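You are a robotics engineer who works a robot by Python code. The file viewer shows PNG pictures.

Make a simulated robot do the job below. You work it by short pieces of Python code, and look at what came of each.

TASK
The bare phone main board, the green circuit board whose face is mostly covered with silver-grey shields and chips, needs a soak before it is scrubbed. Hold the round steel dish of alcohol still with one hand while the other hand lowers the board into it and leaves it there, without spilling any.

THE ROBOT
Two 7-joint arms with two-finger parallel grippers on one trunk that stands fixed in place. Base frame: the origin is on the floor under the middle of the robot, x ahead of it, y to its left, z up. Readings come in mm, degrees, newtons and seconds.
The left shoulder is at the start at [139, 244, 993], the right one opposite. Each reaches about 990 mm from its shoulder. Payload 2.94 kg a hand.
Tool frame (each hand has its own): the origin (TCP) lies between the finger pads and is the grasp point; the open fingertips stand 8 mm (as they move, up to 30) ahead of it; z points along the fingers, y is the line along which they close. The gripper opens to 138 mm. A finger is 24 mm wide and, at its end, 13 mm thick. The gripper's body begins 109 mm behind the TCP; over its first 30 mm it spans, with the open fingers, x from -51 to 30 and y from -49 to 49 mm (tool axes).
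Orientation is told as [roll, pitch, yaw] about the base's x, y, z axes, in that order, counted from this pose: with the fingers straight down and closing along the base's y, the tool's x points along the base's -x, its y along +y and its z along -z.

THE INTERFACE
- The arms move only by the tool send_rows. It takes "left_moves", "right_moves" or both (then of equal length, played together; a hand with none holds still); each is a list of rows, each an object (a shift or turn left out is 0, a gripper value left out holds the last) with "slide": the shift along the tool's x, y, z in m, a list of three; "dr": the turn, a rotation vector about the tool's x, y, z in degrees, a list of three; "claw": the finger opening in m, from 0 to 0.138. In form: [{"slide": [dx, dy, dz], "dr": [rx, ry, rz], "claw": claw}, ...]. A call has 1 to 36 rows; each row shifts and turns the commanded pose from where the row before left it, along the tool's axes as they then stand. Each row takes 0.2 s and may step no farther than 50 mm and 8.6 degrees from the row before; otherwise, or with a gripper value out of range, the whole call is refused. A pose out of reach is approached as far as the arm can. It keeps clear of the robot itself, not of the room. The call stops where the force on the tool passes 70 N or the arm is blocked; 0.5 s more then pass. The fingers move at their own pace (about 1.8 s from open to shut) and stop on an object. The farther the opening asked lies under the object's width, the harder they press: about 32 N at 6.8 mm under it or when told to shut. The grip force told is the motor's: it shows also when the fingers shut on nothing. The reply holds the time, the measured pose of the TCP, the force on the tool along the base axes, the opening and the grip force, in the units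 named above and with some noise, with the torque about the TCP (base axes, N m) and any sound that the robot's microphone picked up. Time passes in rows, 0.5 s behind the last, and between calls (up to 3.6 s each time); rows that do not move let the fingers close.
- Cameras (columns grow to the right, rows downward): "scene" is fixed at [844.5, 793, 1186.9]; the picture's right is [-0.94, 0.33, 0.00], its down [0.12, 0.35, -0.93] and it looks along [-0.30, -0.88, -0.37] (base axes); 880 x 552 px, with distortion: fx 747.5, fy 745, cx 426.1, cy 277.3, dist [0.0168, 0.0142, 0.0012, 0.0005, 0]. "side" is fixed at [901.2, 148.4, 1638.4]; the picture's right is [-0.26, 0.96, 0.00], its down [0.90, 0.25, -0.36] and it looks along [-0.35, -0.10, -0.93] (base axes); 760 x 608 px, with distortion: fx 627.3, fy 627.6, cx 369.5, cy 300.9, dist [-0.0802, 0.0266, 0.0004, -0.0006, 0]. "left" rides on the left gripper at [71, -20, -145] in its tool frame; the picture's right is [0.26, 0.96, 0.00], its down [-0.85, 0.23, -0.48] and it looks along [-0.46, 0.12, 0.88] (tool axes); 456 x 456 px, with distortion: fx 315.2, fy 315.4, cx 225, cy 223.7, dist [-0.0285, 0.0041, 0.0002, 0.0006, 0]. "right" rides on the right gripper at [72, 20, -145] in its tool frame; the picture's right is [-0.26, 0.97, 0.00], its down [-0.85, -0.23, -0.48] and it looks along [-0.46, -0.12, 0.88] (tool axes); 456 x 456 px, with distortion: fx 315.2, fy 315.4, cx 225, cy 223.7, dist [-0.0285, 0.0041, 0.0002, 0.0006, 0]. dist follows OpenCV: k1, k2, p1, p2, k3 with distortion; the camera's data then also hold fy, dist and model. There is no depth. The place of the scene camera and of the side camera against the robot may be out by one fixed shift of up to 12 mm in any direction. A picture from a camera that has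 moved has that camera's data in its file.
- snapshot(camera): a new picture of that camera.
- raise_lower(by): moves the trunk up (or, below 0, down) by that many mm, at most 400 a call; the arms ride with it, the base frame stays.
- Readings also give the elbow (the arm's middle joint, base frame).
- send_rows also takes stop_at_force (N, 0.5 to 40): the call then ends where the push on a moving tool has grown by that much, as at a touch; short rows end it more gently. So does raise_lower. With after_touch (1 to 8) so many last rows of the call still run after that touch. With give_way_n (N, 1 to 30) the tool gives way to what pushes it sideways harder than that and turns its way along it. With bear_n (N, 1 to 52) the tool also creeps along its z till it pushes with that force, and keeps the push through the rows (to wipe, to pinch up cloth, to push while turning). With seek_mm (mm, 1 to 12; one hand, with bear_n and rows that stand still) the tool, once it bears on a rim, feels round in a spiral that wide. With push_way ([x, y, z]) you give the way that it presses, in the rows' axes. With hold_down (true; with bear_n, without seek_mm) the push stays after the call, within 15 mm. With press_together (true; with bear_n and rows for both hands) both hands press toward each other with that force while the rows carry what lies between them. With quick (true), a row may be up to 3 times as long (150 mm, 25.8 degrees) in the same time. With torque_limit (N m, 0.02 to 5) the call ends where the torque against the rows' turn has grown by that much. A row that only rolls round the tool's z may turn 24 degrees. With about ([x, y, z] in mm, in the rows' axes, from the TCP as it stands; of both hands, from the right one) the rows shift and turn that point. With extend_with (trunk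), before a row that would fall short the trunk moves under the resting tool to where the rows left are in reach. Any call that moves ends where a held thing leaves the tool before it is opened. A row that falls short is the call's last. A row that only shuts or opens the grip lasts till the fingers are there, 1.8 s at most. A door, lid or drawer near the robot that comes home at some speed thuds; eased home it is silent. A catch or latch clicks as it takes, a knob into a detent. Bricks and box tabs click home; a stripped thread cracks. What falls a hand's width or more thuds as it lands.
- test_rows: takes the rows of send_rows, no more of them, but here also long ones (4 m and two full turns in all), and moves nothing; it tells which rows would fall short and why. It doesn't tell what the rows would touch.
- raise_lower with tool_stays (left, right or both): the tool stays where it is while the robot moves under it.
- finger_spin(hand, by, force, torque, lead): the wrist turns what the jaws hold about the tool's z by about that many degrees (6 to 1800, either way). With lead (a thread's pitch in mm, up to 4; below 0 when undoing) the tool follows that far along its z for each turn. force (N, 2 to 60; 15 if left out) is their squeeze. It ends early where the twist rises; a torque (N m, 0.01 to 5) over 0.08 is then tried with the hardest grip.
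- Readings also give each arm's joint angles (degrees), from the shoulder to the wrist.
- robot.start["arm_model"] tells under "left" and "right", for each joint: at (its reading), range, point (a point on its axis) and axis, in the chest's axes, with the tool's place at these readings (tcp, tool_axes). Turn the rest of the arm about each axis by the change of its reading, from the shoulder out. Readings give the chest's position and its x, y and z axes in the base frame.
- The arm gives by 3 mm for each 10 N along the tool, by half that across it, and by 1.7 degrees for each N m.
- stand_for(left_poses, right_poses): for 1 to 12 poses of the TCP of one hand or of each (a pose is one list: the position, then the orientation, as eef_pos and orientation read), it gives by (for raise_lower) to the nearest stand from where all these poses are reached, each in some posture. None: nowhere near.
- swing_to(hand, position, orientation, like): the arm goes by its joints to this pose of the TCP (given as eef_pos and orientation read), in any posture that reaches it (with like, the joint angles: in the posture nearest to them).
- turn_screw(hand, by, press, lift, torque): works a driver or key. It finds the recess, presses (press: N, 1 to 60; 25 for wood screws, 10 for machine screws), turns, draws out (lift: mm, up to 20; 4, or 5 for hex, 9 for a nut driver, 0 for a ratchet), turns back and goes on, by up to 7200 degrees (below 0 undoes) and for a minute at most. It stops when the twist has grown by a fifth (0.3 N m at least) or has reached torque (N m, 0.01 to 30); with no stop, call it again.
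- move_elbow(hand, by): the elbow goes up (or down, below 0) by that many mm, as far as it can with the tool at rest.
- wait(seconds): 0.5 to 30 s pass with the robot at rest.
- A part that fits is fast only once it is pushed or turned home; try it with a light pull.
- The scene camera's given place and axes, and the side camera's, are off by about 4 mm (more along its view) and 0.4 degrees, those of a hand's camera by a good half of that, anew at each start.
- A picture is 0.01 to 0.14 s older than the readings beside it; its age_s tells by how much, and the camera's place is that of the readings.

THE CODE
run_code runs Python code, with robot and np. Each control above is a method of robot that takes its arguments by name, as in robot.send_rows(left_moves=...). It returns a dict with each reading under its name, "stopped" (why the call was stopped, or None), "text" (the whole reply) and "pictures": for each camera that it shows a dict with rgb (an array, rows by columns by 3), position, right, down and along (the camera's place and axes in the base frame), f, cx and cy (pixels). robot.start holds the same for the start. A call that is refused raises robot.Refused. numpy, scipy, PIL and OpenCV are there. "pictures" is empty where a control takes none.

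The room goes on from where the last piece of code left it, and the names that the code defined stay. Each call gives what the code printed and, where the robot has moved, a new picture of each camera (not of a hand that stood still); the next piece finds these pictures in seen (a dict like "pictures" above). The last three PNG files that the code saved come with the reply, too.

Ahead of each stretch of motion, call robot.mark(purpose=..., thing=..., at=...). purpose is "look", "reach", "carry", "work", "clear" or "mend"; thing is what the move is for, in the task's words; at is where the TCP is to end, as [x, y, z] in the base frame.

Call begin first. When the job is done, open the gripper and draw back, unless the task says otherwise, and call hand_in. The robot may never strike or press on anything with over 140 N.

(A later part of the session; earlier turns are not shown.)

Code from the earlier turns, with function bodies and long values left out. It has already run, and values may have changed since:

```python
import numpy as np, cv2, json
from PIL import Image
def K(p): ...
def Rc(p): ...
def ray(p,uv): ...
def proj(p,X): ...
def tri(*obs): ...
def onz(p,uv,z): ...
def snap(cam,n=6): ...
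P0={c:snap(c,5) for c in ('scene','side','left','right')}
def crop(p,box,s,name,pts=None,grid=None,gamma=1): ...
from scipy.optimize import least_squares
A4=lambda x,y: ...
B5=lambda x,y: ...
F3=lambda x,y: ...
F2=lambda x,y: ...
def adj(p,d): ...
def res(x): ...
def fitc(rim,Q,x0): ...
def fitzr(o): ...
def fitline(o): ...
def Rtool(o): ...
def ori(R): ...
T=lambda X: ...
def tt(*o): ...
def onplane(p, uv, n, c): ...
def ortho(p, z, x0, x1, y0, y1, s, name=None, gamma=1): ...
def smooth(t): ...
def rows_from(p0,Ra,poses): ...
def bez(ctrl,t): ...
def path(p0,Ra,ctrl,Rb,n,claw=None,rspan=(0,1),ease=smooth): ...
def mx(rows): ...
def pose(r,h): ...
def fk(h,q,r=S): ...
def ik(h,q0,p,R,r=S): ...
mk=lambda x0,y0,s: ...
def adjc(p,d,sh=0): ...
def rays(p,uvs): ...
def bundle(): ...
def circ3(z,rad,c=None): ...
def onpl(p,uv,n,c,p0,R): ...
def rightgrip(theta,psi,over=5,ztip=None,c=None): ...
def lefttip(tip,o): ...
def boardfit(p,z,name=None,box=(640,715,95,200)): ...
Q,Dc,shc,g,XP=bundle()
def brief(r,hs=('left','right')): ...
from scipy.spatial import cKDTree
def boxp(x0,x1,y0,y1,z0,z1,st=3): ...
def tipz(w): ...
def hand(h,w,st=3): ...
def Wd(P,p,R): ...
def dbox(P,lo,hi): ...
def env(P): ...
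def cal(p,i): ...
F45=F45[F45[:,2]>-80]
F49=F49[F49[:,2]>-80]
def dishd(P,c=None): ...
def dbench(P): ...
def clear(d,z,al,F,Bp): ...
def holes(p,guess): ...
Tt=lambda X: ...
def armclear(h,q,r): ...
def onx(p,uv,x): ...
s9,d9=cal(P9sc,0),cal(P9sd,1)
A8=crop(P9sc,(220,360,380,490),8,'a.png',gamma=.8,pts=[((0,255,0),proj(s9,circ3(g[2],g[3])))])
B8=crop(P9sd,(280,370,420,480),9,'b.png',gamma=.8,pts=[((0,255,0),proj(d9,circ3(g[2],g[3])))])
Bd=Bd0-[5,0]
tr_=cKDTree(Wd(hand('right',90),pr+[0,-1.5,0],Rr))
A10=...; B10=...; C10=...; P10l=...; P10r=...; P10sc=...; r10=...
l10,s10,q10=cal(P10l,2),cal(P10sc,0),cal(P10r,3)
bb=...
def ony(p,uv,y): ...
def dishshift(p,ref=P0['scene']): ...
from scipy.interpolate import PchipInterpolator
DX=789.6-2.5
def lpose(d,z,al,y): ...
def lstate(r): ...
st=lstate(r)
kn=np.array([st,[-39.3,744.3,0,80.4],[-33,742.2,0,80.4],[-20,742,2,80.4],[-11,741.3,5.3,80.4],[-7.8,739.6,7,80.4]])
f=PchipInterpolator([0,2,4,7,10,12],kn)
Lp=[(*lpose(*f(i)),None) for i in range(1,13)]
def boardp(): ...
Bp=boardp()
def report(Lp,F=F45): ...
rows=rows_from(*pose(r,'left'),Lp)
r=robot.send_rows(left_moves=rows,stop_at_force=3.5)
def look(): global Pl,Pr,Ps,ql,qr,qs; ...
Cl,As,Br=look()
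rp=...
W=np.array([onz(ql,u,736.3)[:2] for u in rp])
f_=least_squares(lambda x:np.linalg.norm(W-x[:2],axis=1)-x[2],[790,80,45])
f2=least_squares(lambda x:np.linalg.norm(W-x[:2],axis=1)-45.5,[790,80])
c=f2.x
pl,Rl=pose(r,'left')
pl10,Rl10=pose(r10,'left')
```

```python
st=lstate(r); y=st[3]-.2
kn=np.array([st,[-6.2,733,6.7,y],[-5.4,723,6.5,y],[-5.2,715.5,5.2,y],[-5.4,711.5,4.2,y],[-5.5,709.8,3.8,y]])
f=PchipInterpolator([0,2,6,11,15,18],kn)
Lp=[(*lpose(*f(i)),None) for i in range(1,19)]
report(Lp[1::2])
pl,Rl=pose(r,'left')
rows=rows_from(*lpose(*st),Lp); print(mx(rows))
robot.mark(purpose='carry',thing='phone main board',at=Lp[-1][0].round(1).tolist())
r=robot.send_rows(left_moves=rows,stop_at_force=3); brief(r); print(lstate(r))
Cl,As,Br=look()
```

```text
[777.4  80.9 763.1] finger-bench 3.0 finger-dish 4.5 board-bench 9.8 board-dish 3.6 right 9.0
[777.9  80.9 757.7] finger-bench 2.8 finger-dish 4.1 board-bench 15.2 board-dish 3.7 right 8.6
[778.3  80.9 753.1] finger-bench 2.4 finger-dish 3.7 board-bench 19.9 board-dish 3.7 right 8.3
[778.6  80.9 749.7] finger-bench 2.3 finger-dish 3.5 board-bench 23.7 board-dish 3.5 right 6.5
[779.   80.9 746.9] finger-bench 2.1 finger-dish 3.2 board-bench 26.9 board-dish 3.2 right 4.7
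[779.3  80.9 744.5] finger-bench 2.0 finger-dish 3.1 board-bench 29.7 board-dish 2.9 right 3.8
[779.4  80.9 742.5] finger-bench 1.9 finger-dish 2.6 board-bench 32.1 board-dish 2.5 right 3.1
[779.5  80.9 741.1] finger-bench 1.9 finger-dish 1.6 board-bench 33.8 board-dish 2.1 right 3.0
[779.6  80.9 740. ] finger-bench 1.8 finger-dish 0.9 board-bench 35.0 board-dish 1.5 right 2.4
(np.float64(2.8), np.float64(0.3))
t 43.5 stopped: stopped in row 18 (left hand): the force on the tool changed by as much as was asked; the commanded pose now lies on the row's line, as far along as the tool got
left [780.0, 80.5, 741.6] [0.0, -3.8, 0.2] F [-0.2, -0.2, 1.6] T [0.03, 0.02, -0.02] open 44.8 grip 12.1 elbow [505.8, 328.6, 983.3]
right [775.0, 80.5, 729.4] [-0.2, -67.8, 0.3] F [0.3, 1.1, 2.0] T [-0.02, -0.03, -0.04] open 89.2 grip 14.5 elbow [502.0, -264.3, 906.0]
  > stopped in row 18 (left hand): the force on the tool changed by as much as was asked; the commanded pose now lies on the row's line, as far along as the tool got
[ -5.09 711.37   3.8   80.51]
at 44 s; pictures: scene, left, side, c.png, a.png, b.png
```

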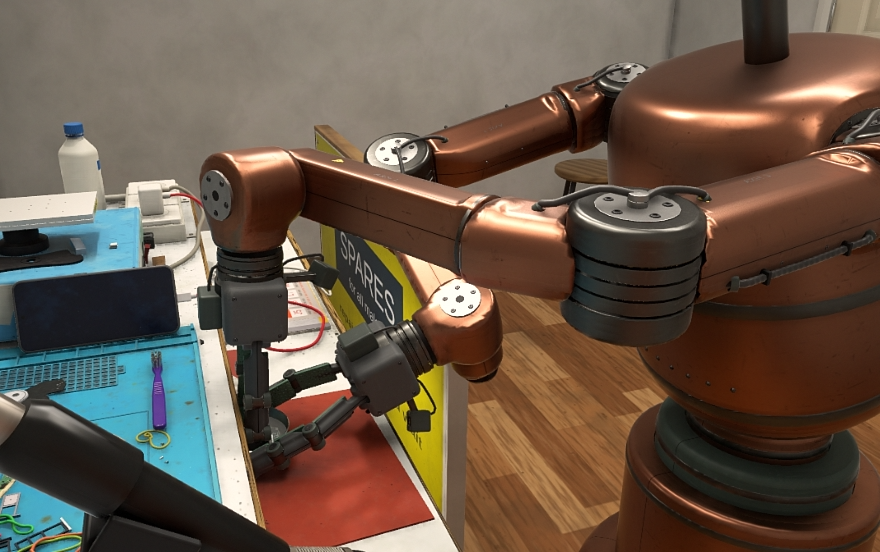

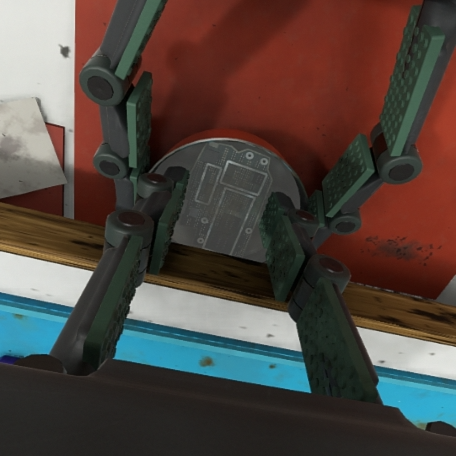

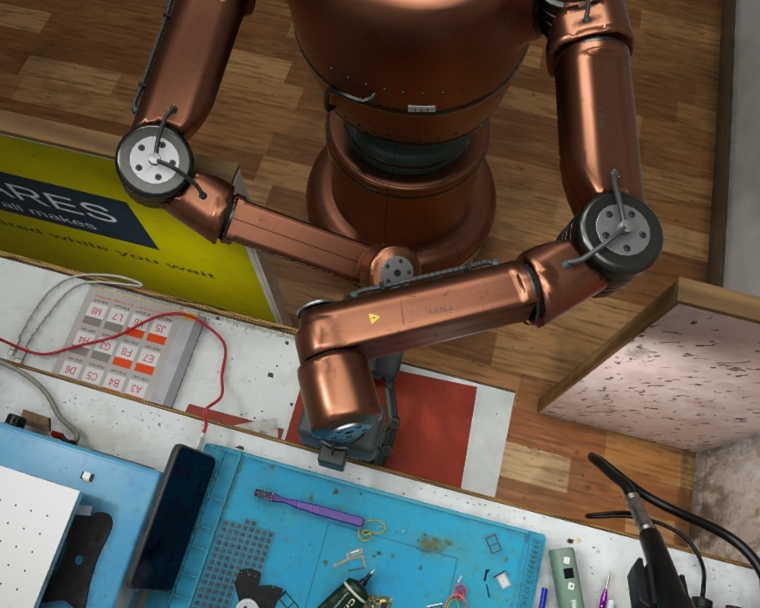

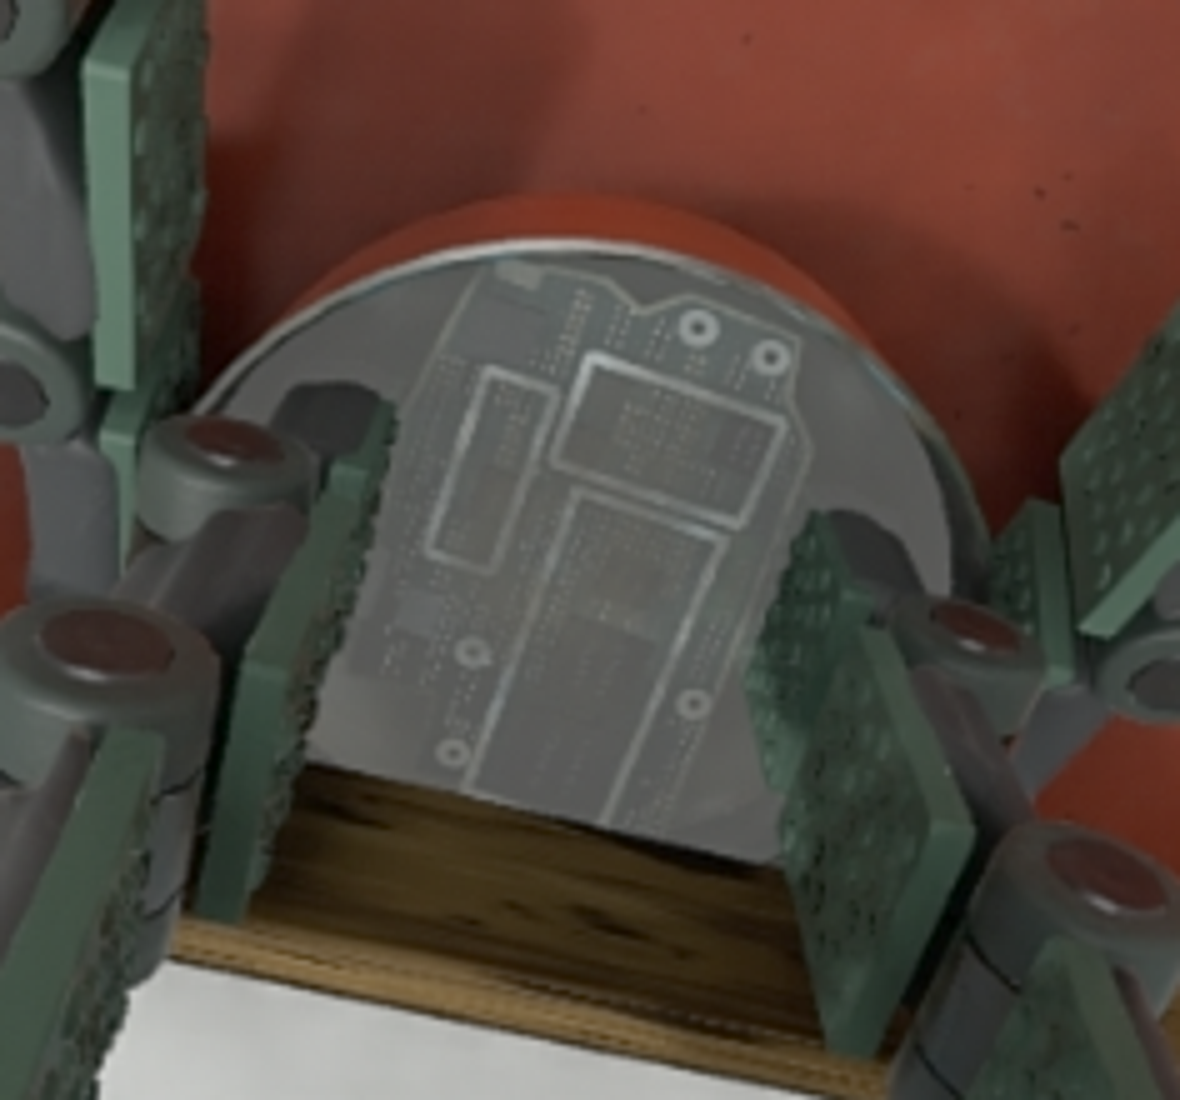

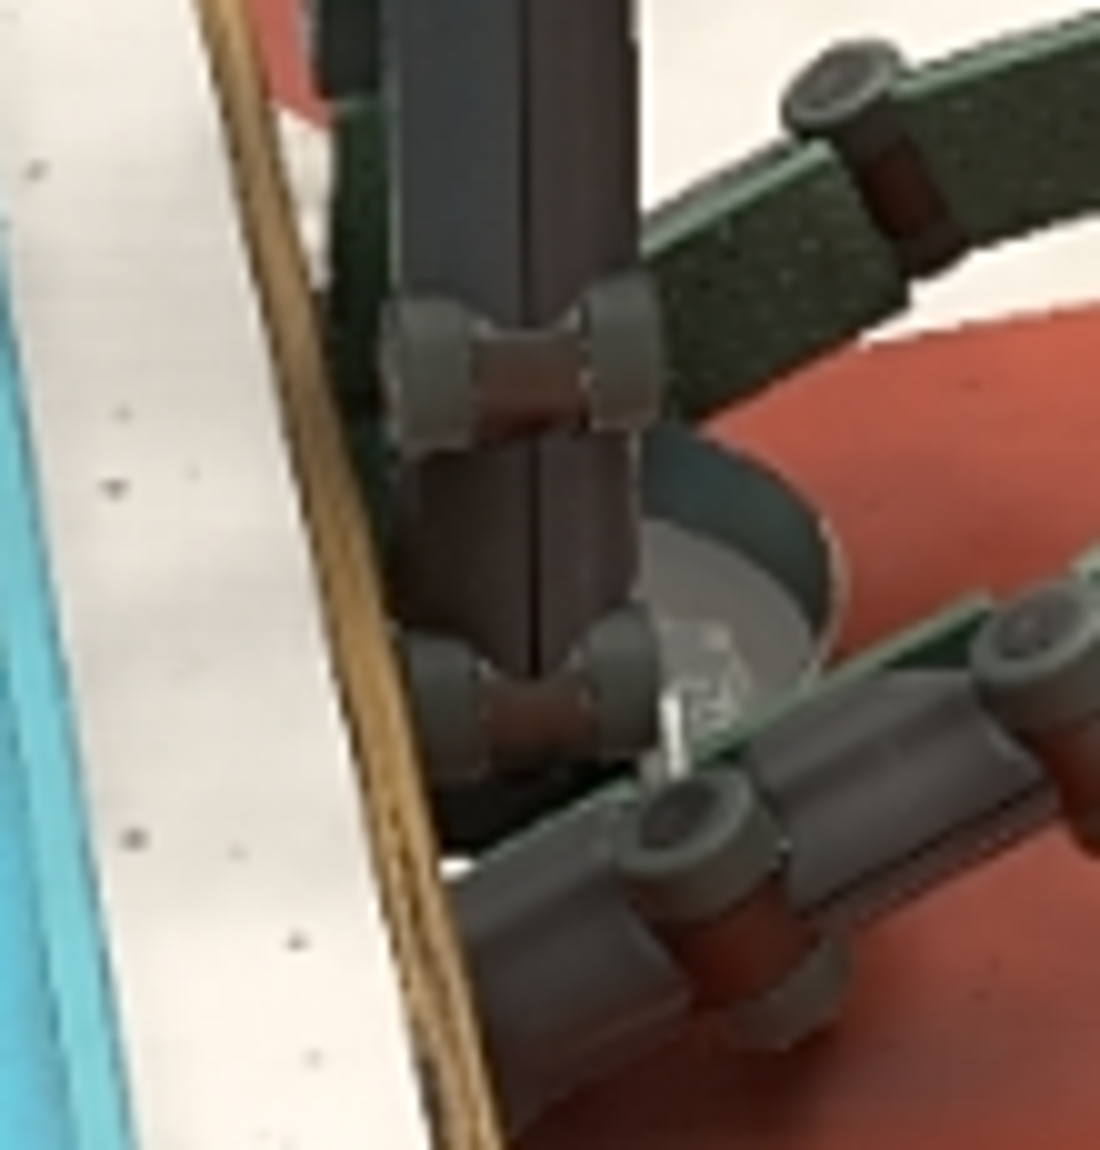

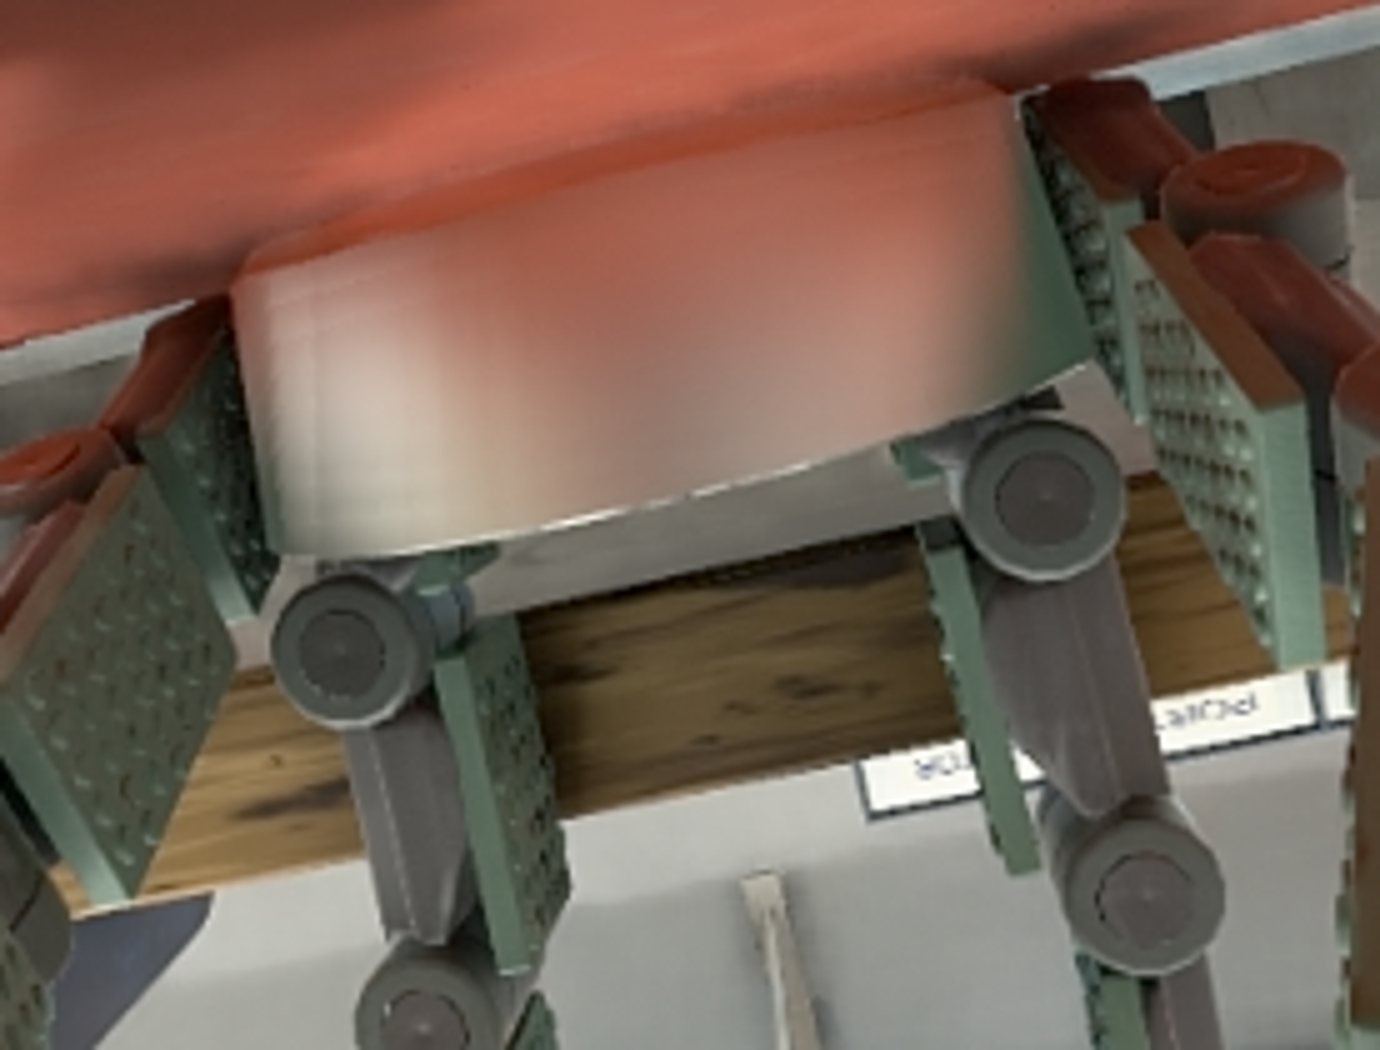

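```python
robot.mark(purpose='clear',thing='phone main board',at=[779.9,80.5,742.8])
Pl_prev=Pl
r=robot.send_rows(left_moves=[{'slide':[0,0,-.0012],'claw':.0483},{},{}]); brief(r); print(lstate(r))
Cl,As,Br=look()
```

```text
t 44.2 stopped: None
left [780.2, 80.3, 742.0] [0.0, -4.0, 0.1] F [1.7, 0.3, -0.9] T [0.04, -0.1, -0.01] open 47.6 grip 0.1 elbow [503.4, 329.9, 981.2]
right [775.0, 80.5, 729.5] [-0.2, -67.8, 0.3] F [-1.3, -0.5, 2.3] T [-0.01, -0.01, -0.04] open 89.2 grip 14.4 elbow [502.0, -264.3, 906.0]
[ -4.79 711.77   4.    80.3 ]
at 44 s; pictures: scene, side, c.png, a.png, b.png
```

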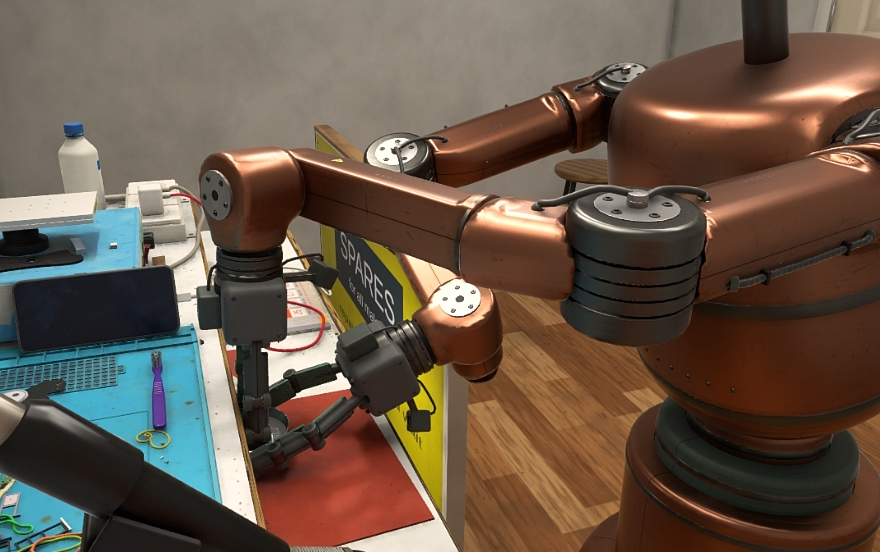

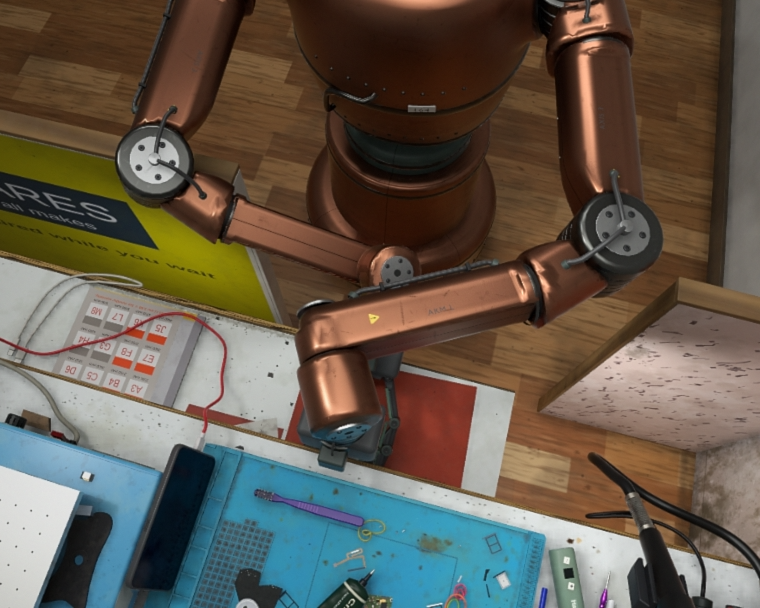

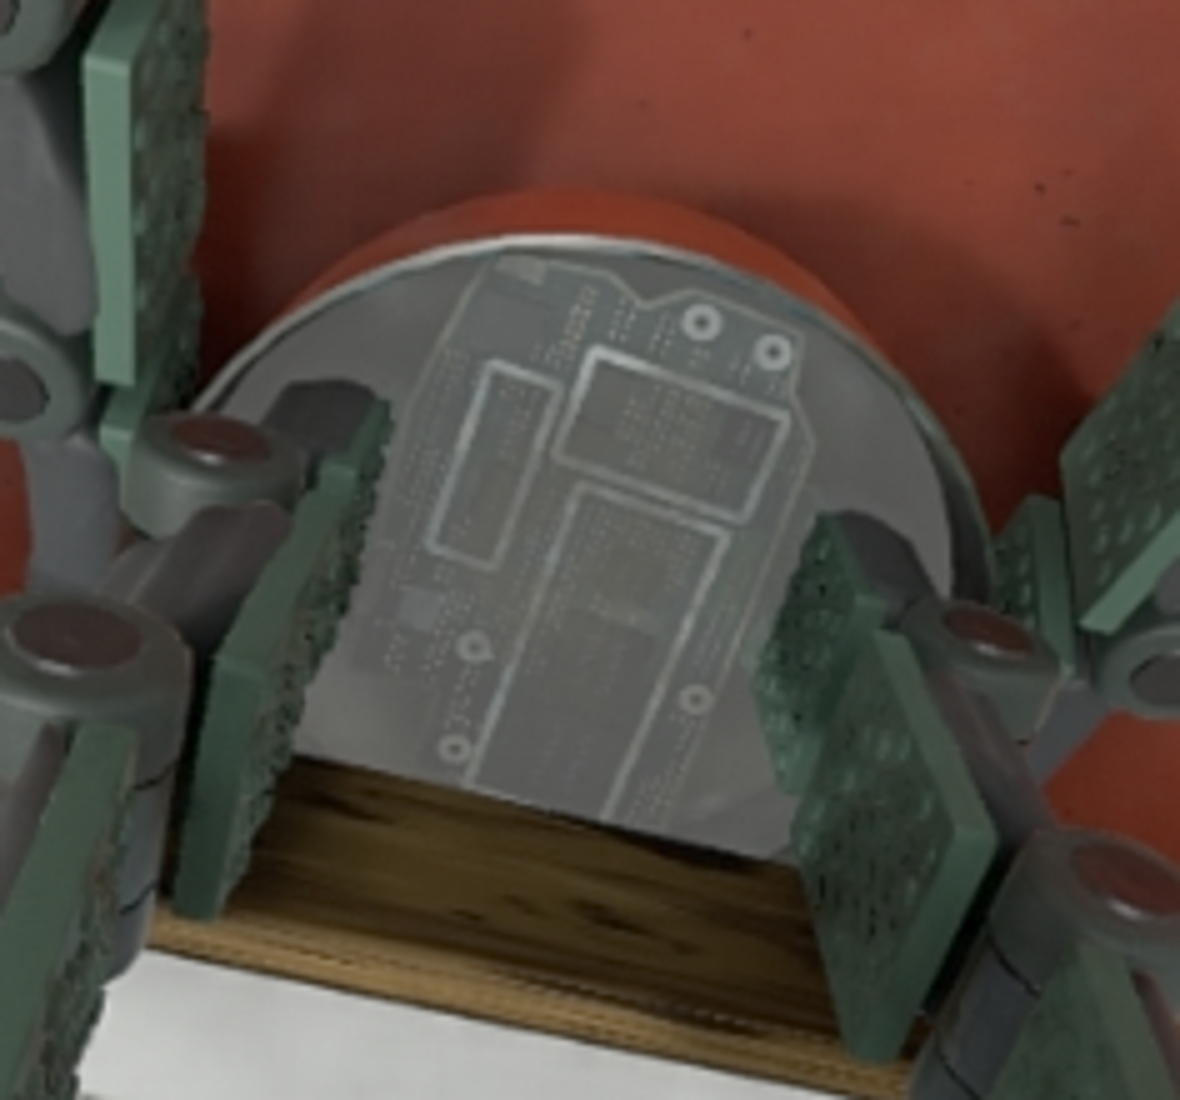

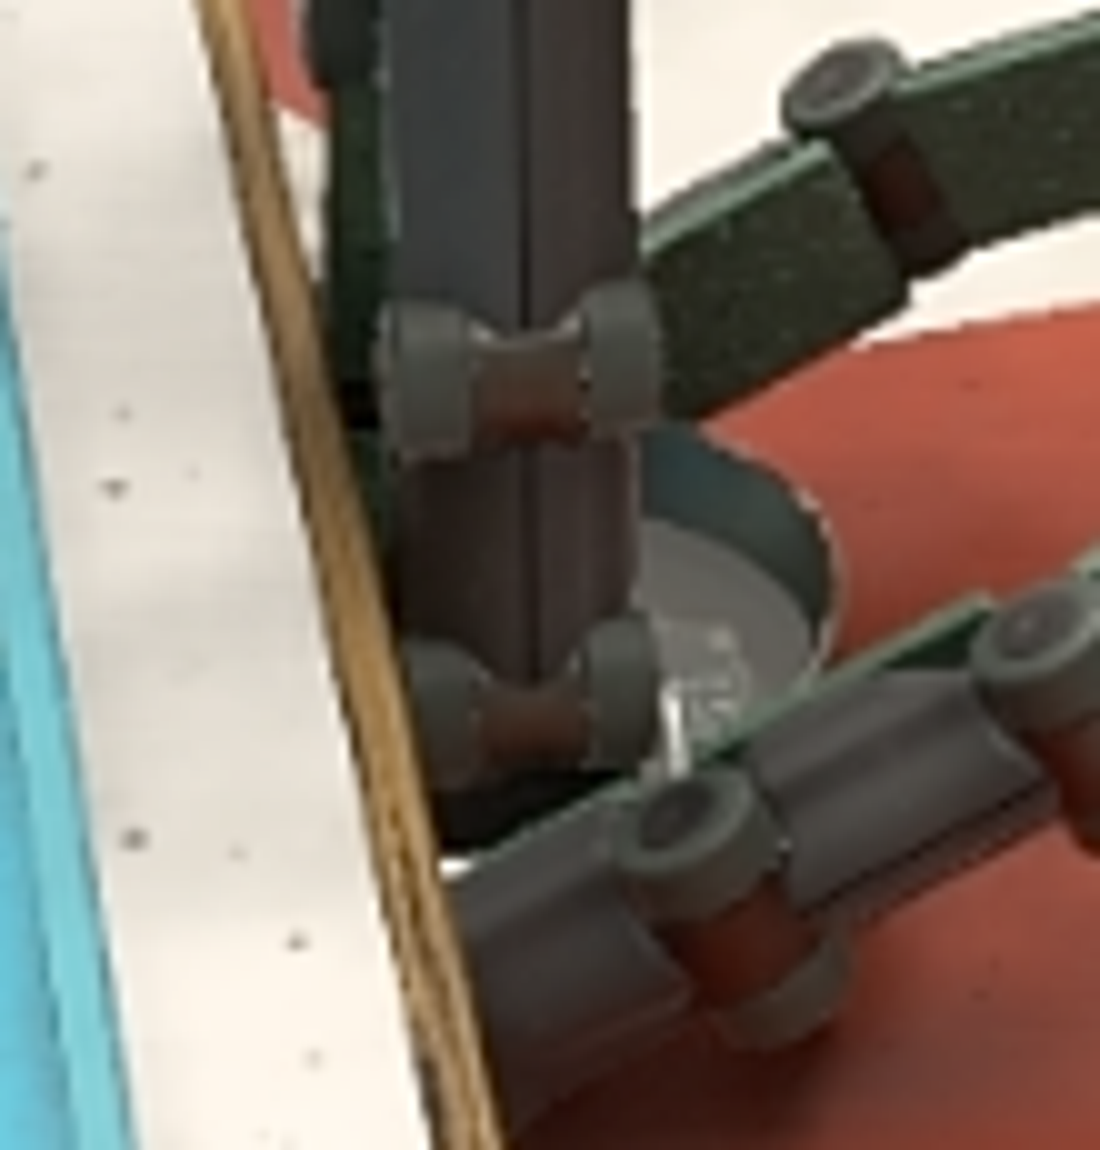

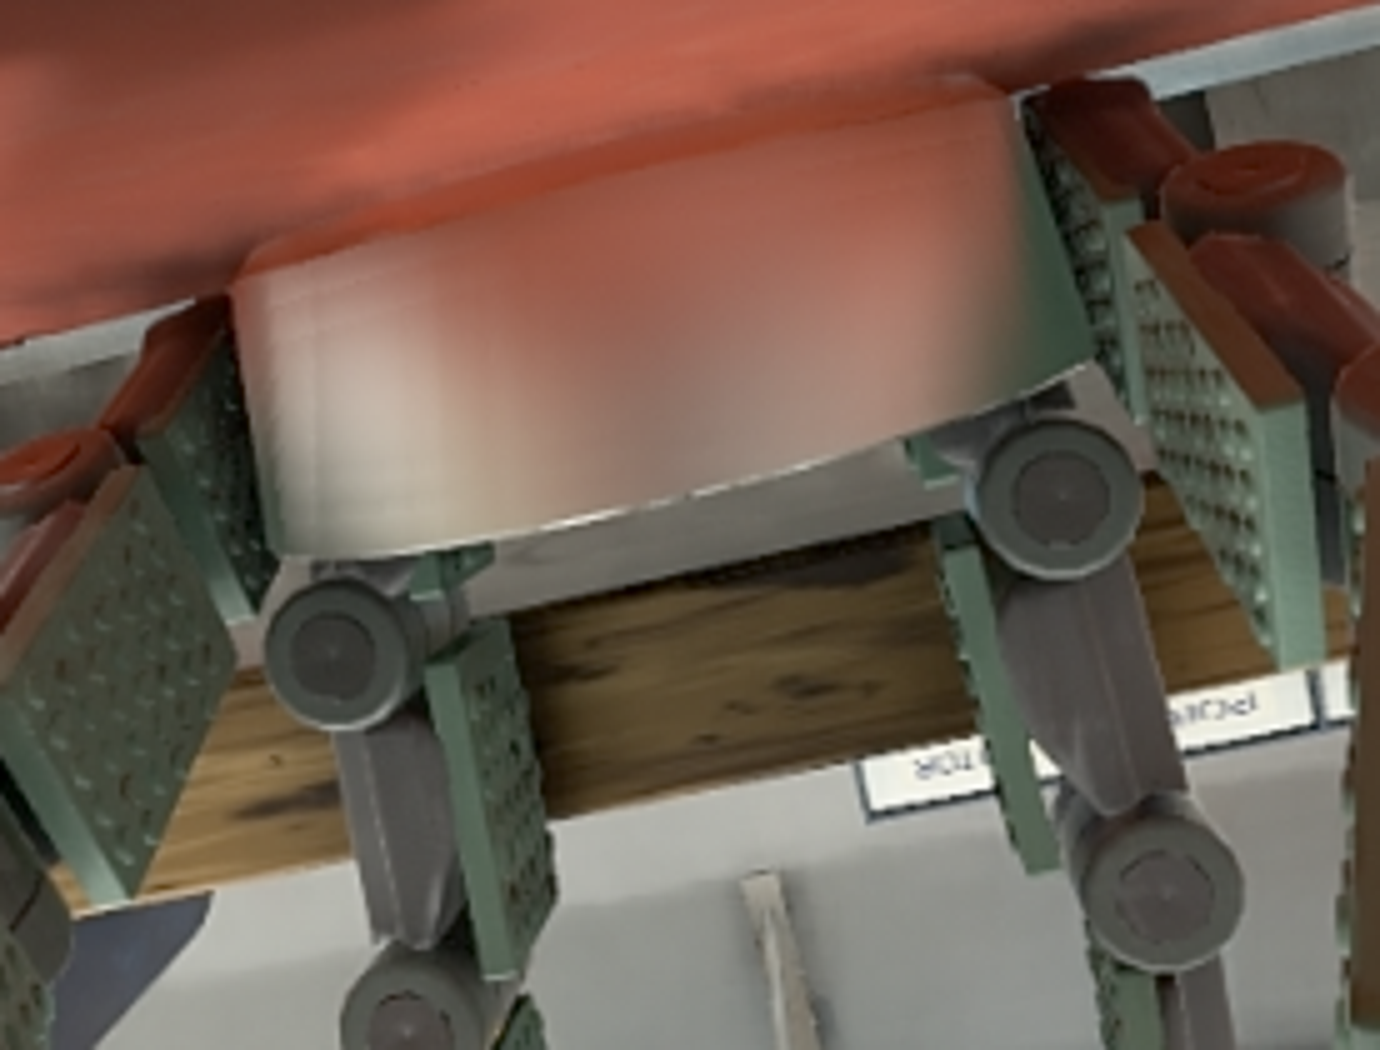

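```python
st=lstate(r); y=st[3]
kn=np.array([st,[-4.8,715,4.8,y],[-5.0,723,6.3,y],[-5.6,733,7,y],[-7.2,742,7,y],[-13,756,7,y]])
f=PchipInterpolator([0,2,4,6,8,11],kn)
Lp=[(*lpose(*f(i)),None) for i in range(1,12)]
report(Lp,F49)
last=np.array([-13,756,7,y]); 
for s_ in ([-17.5,765,6.5,y],[-23,777,5.8,y],[-28,790,5,y],[-31.5,802,4.4,y],[-33.5,811,4,y],[-34,815,4,y]): Lp.append((*lpose(*s_),None))
rows=rows_from(*lpose(*st),Lp); print(mx(rows))
robot.mark(purpose='clear',thing='phone main board',at=Lp[-1][0].round(1).tolist())
r=robot.send_rows(left_moves=rows); brief(r); print(lstate(r))
Cl,As,Br=look()
```

```text
[780.   80.3 743.1] finger-bench 1.3 finger-dish 1.1 board-bench 31.5 board-dish 2.8 right 3.6
[779.8  80.3 745.2] finger-bench 1.5 finger-dish 1.3 board-bench 29.1 board-dish 3.2 right 4.1
[779.3  80.3 748.6] finger-bench 1.7 finger-dish 1.5 board-bench 25.1 board-dish 3.6 right 5.8
[778.8  80.3 753.1] finger-bench 1.9 finger-dish 1.8 board-bench 20.1 board-dish 4.0 right 8.1
[778.3  80.3 758. ] finger-bench 2.4 finger-dish 2.3 board-bench 14.8 board-dish 4.1 right 8.5
[777.8  80.3 763.1] finger-bench 2.5 finger-dish 2.7 board-bench 9.6 board-dish 4.1 right 8.8
[777.2  80.3 767.6] finger-bench 2.6 finger-dish 2.9 board-bench 5.1 board-dish 4.0 right 9.4
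[776.2  80.3 772.1] finger-bench 2.9 finger-dish 5.3 board-bench 0.6 board-dish 5.9 right 10.1
[774.8  80.3 776.7] finger-bench 3.8 finger-dish 9.3 board-bench -4.0 board-dish 9.7 right 10.5
[772.8  80.3 781.3] finger-bench 5.2 finger-dish 13.8 board-bench -8.7 board-dish 14.0 right 11.1
[770.4  80.3 786.1] finger-bench 7.7 finger-dish 18.5 board-bench -12.4 board-dish 18.8 right 12.8
(np.float64(13.8), np.float64(0.8))
t 48.3 stopped: None
left [750.0, 80.6, 844.7] [0.2, -4.0, 0.0] F [0.5, -1.0, -0.7] T [0.03, 0.05, 0.0] open 48.2 grip 0.0 elbow [500.8, 347.6, 1031.4]
right [774.9, 80.5, 729.5] [-0.2, -67.8, 0.3] F [0.4, -0.1, 2.3] T [0.01, -0.06, -0.01] open 89.2 grip 14.2 elbow [502.0, -264.3, 906.0]
[-34.99 814.47   4.    80.71]
at 48 s; pictures: scene, left, side, c.png, a.png, b.png
```

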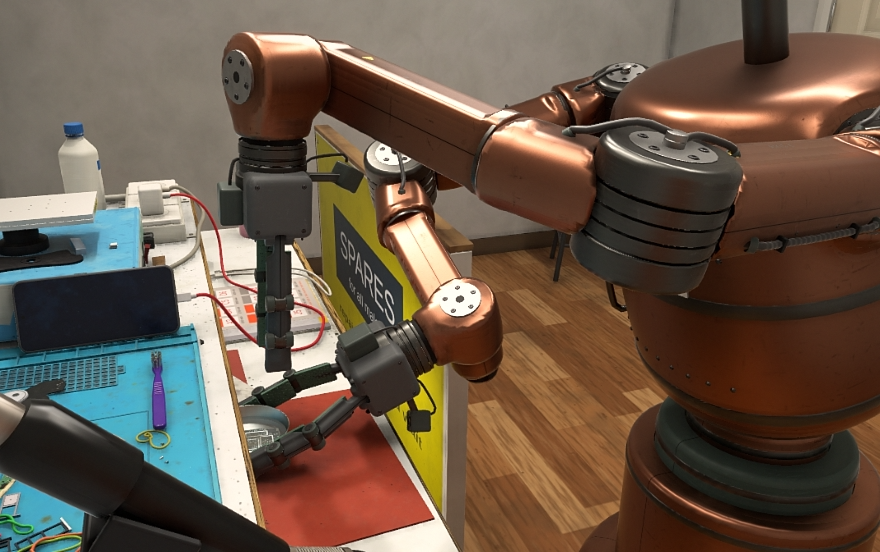

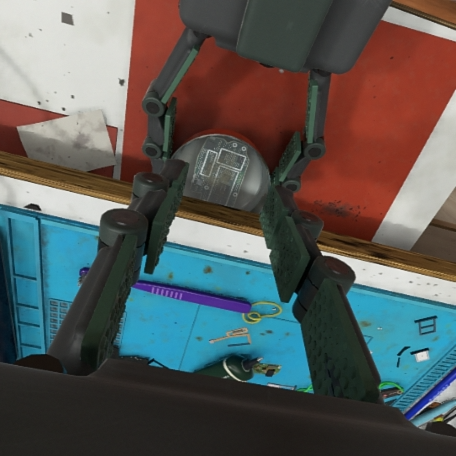

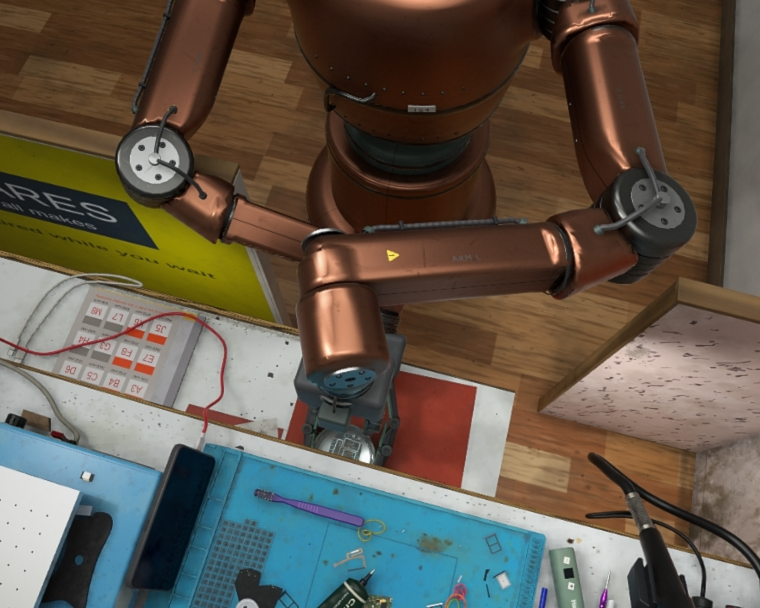

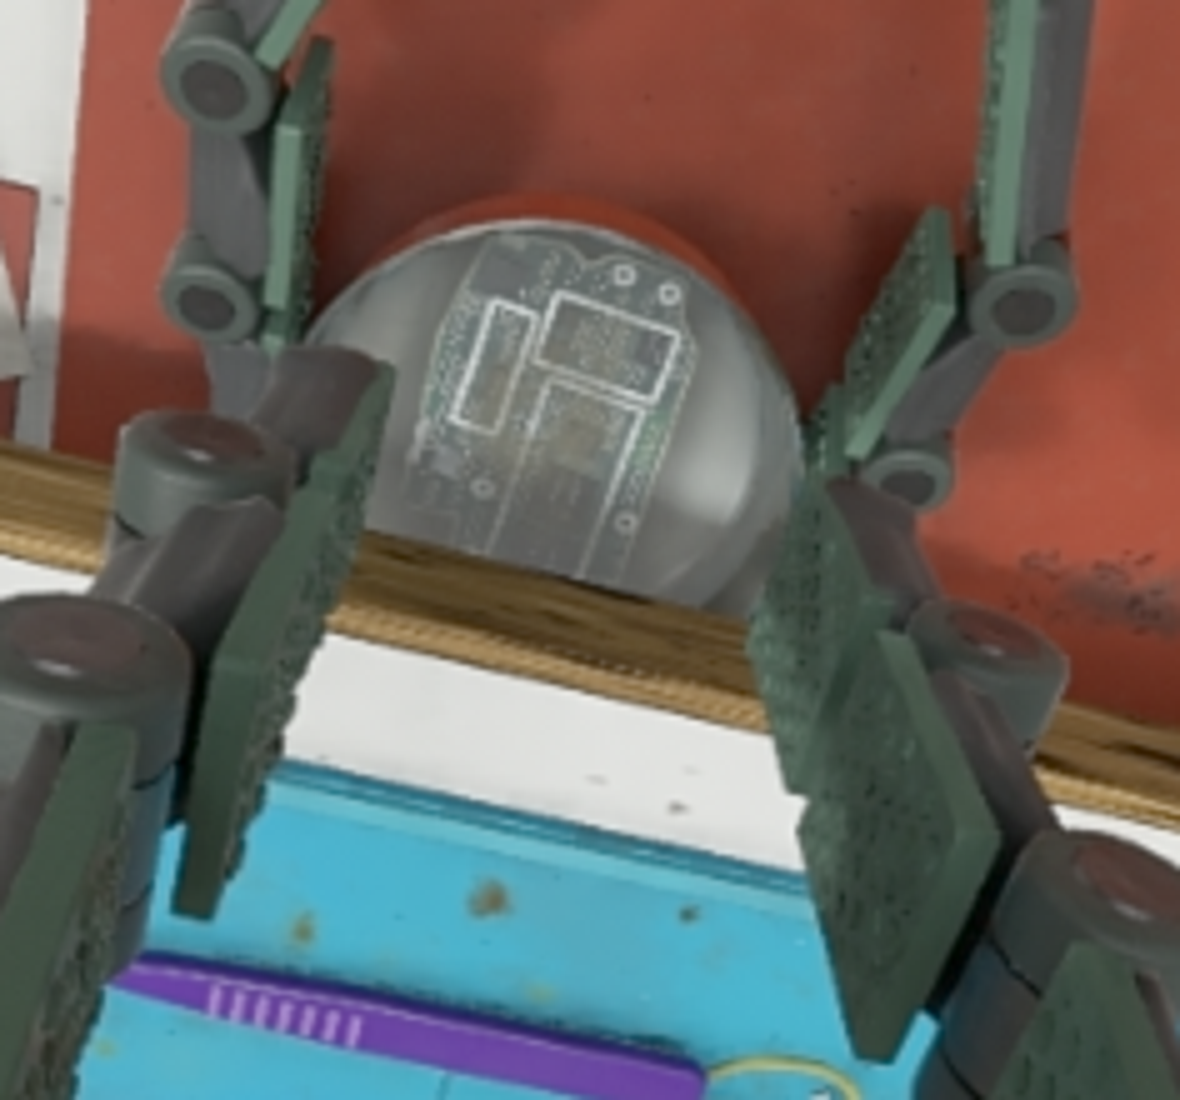

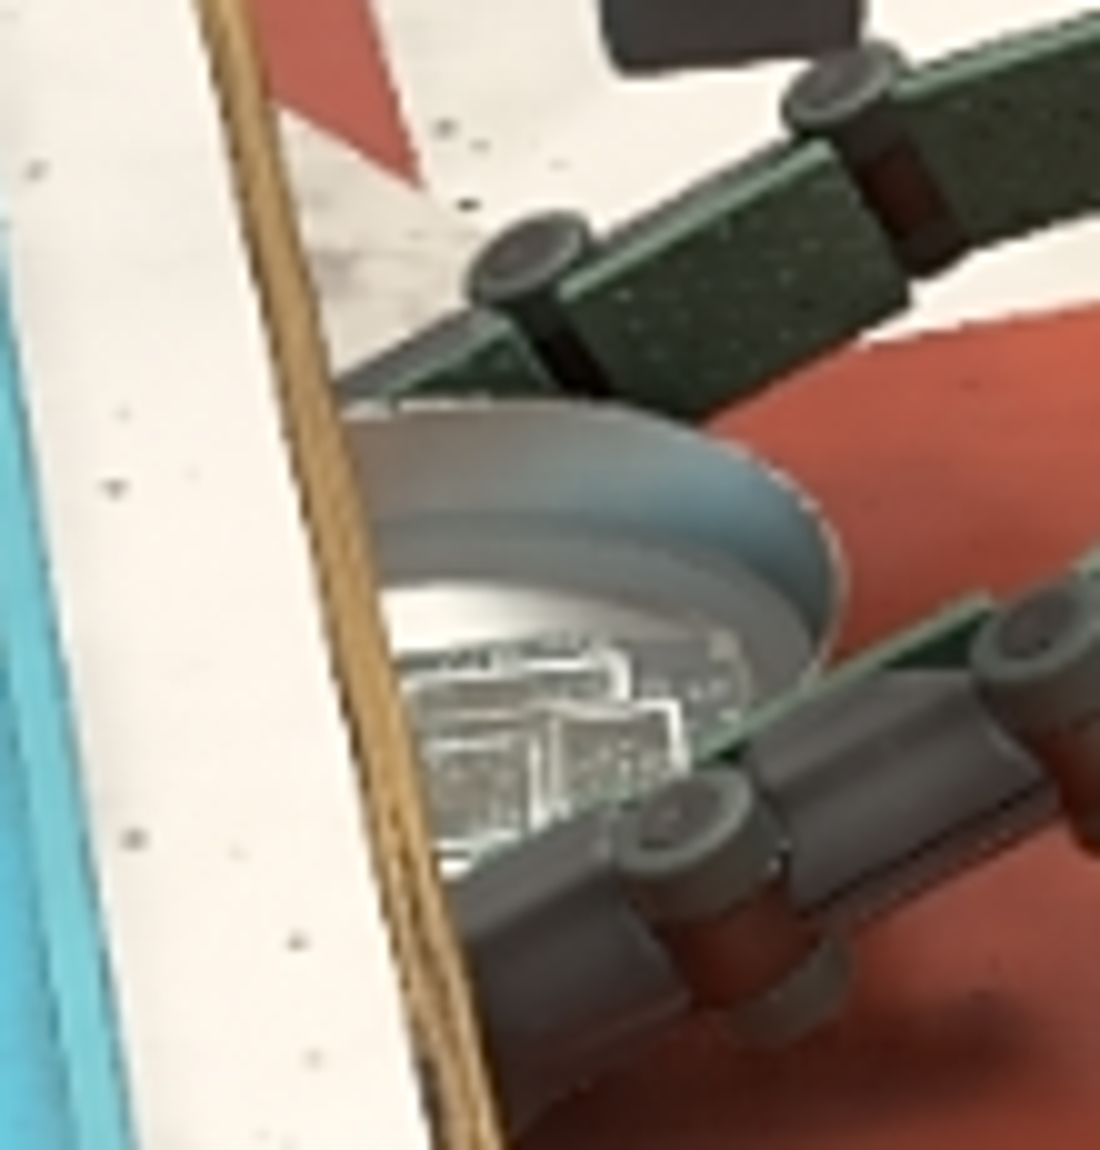

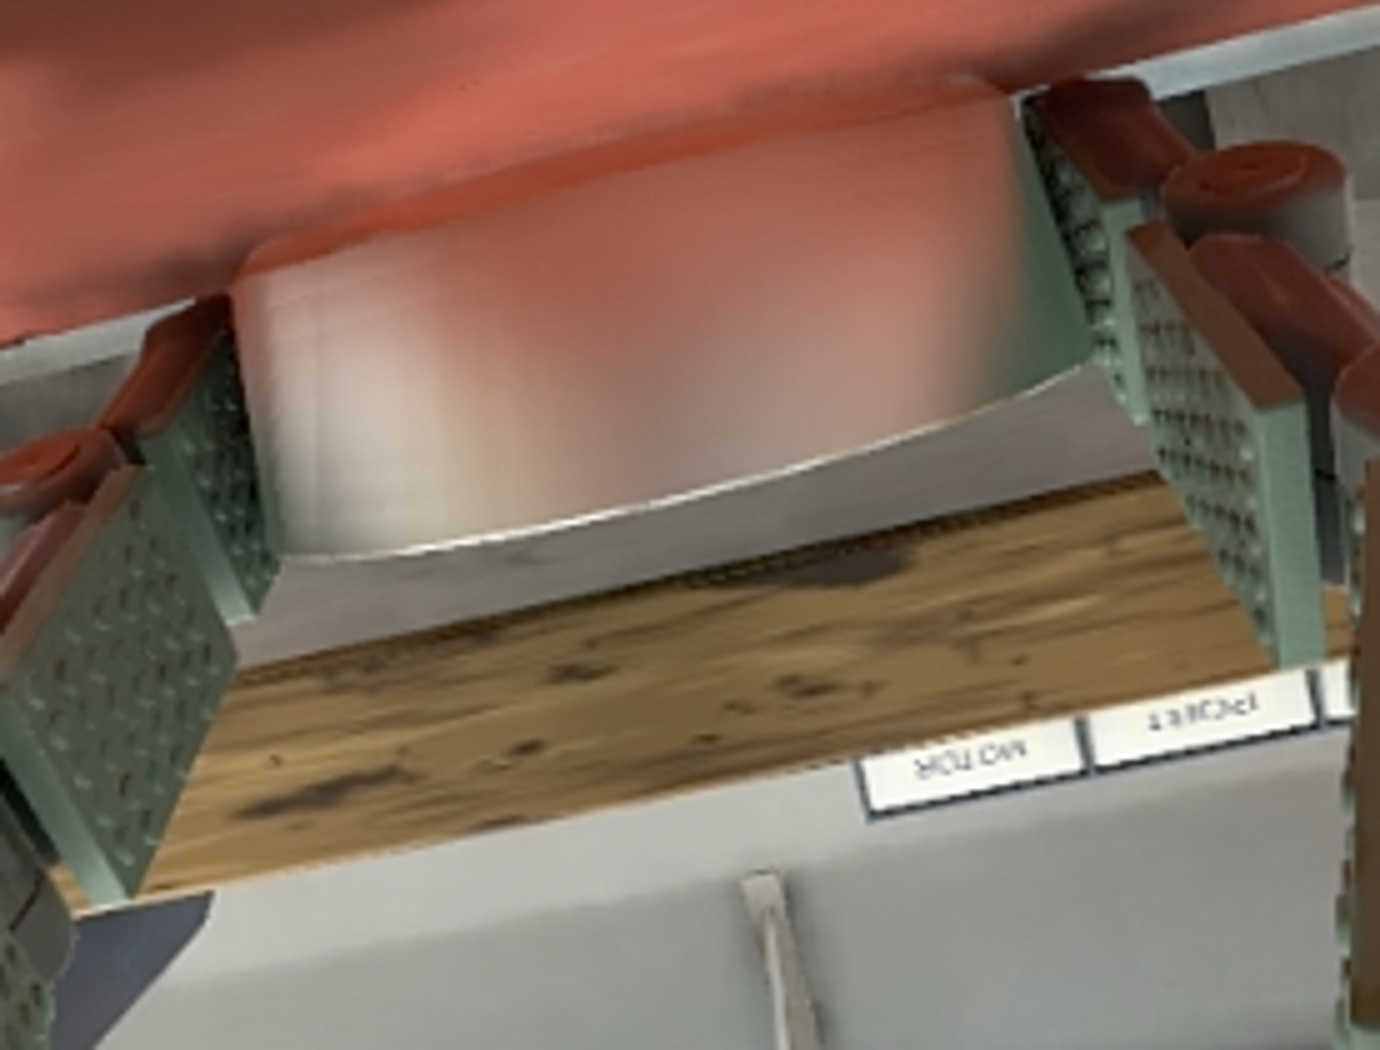

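```python
pl,Rl=pose(r,'left'); pr,Rr=pose(r,'right')
Lp=path(pl,Rl,[[742,110,900],[690,215,910]],Rtool([0,0,0]),16,claw=100)
Rp=[(pr,Rr,110)]*3+path(pr,Rr,[pr-60*Rr[:,2],pr-90*Rr[:,2]+[0,0,15],[672,45,815]],Rtool([0,-64,3]),13,claw=110)
HLe=hand('left',100);HRe=hand('right',110); q=np.array(r['right_joint angles']); m=[]
for (p,R,c),(p2,R2,c2) in zip(Lp,Rp):
    a,b=Wd(HLe,p,R),Wd(HRe,p2,R2); q=ik('right',q,p2,R2,r)
    m.append([cKDTree(a).query(b)[0].min(),env(a)['bench'],*env(b).values(),dishd(b),armclear('right',q,r).min()])
m=np.array(m); print(m.min(0))
Lr,Rr_=rows_from(pl,Rl,Lp),rows_from(pr,Rr,Rp); t=robot.test_rows(left_moves=Lr,right_moves=Rr_)['text']; print(mx(Lr),mx(Rr_),t)
if m[:,0].min()>20 and m[:,5].min()>22 and m[:,4].min()>5 and 'every' in t:
    robot.mark(purpose='clear',thing='round steel dish of alcohol',at=[672,45,815])
    r=robot.send_rows(left_moves=Lr,right_moves=Rr_); brief(r)
    Fs,Fd,Fl=cal(snap('scene',4),0),cal(snap('side',4),1),cal(snap('right',4),3)
    crop(Fs,(220,390,310,480),11,'a.png',pts=[((0,255,0),proj(Fs,circ3(g[2],g[3]))),((255,255,0),proj(Fs,circ3(g[4],g[5])))])
    crop(Fd,(300,410,390,480),11,'b.png',pts=[((0,255,0),proj(Fd,circ3(g[2],g[3])))])
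    Image.fromarray((np.abs(Fd['rgb']-P0['side']['rgb'])*3).clip(0,255).astype(np.uint8)).save('c.png')
```

```text
[58.51 56.5  17.3   4.8   7.93 32.  ]
(np.float64(16.2), np.float64(0.4)) (np.float64(15.5), np.float64(0.5)) every row is in reach
t 52.0 stopped: None
left [689.6, 215.3, 911.2] [-0.1, 0.2, 0.1] F [-0.4, 0.1, -0.7] T [0.04, 0.02, 0.02] open 100.3 grip 0.0 elbow [439.0, 454.6, 1075.8]
right [670.8, 45.9, 814.5] [0.3, -63.9, 2.8] F [1.3, -0.7, -0.4] T [0.03, 0.03, 0.03] open 109.4 grip 0.0 elbow [505.5, -313.1, 943.5]
at 52 s; pictures: scene, right, left, side, a.png, b.png, c.png
```

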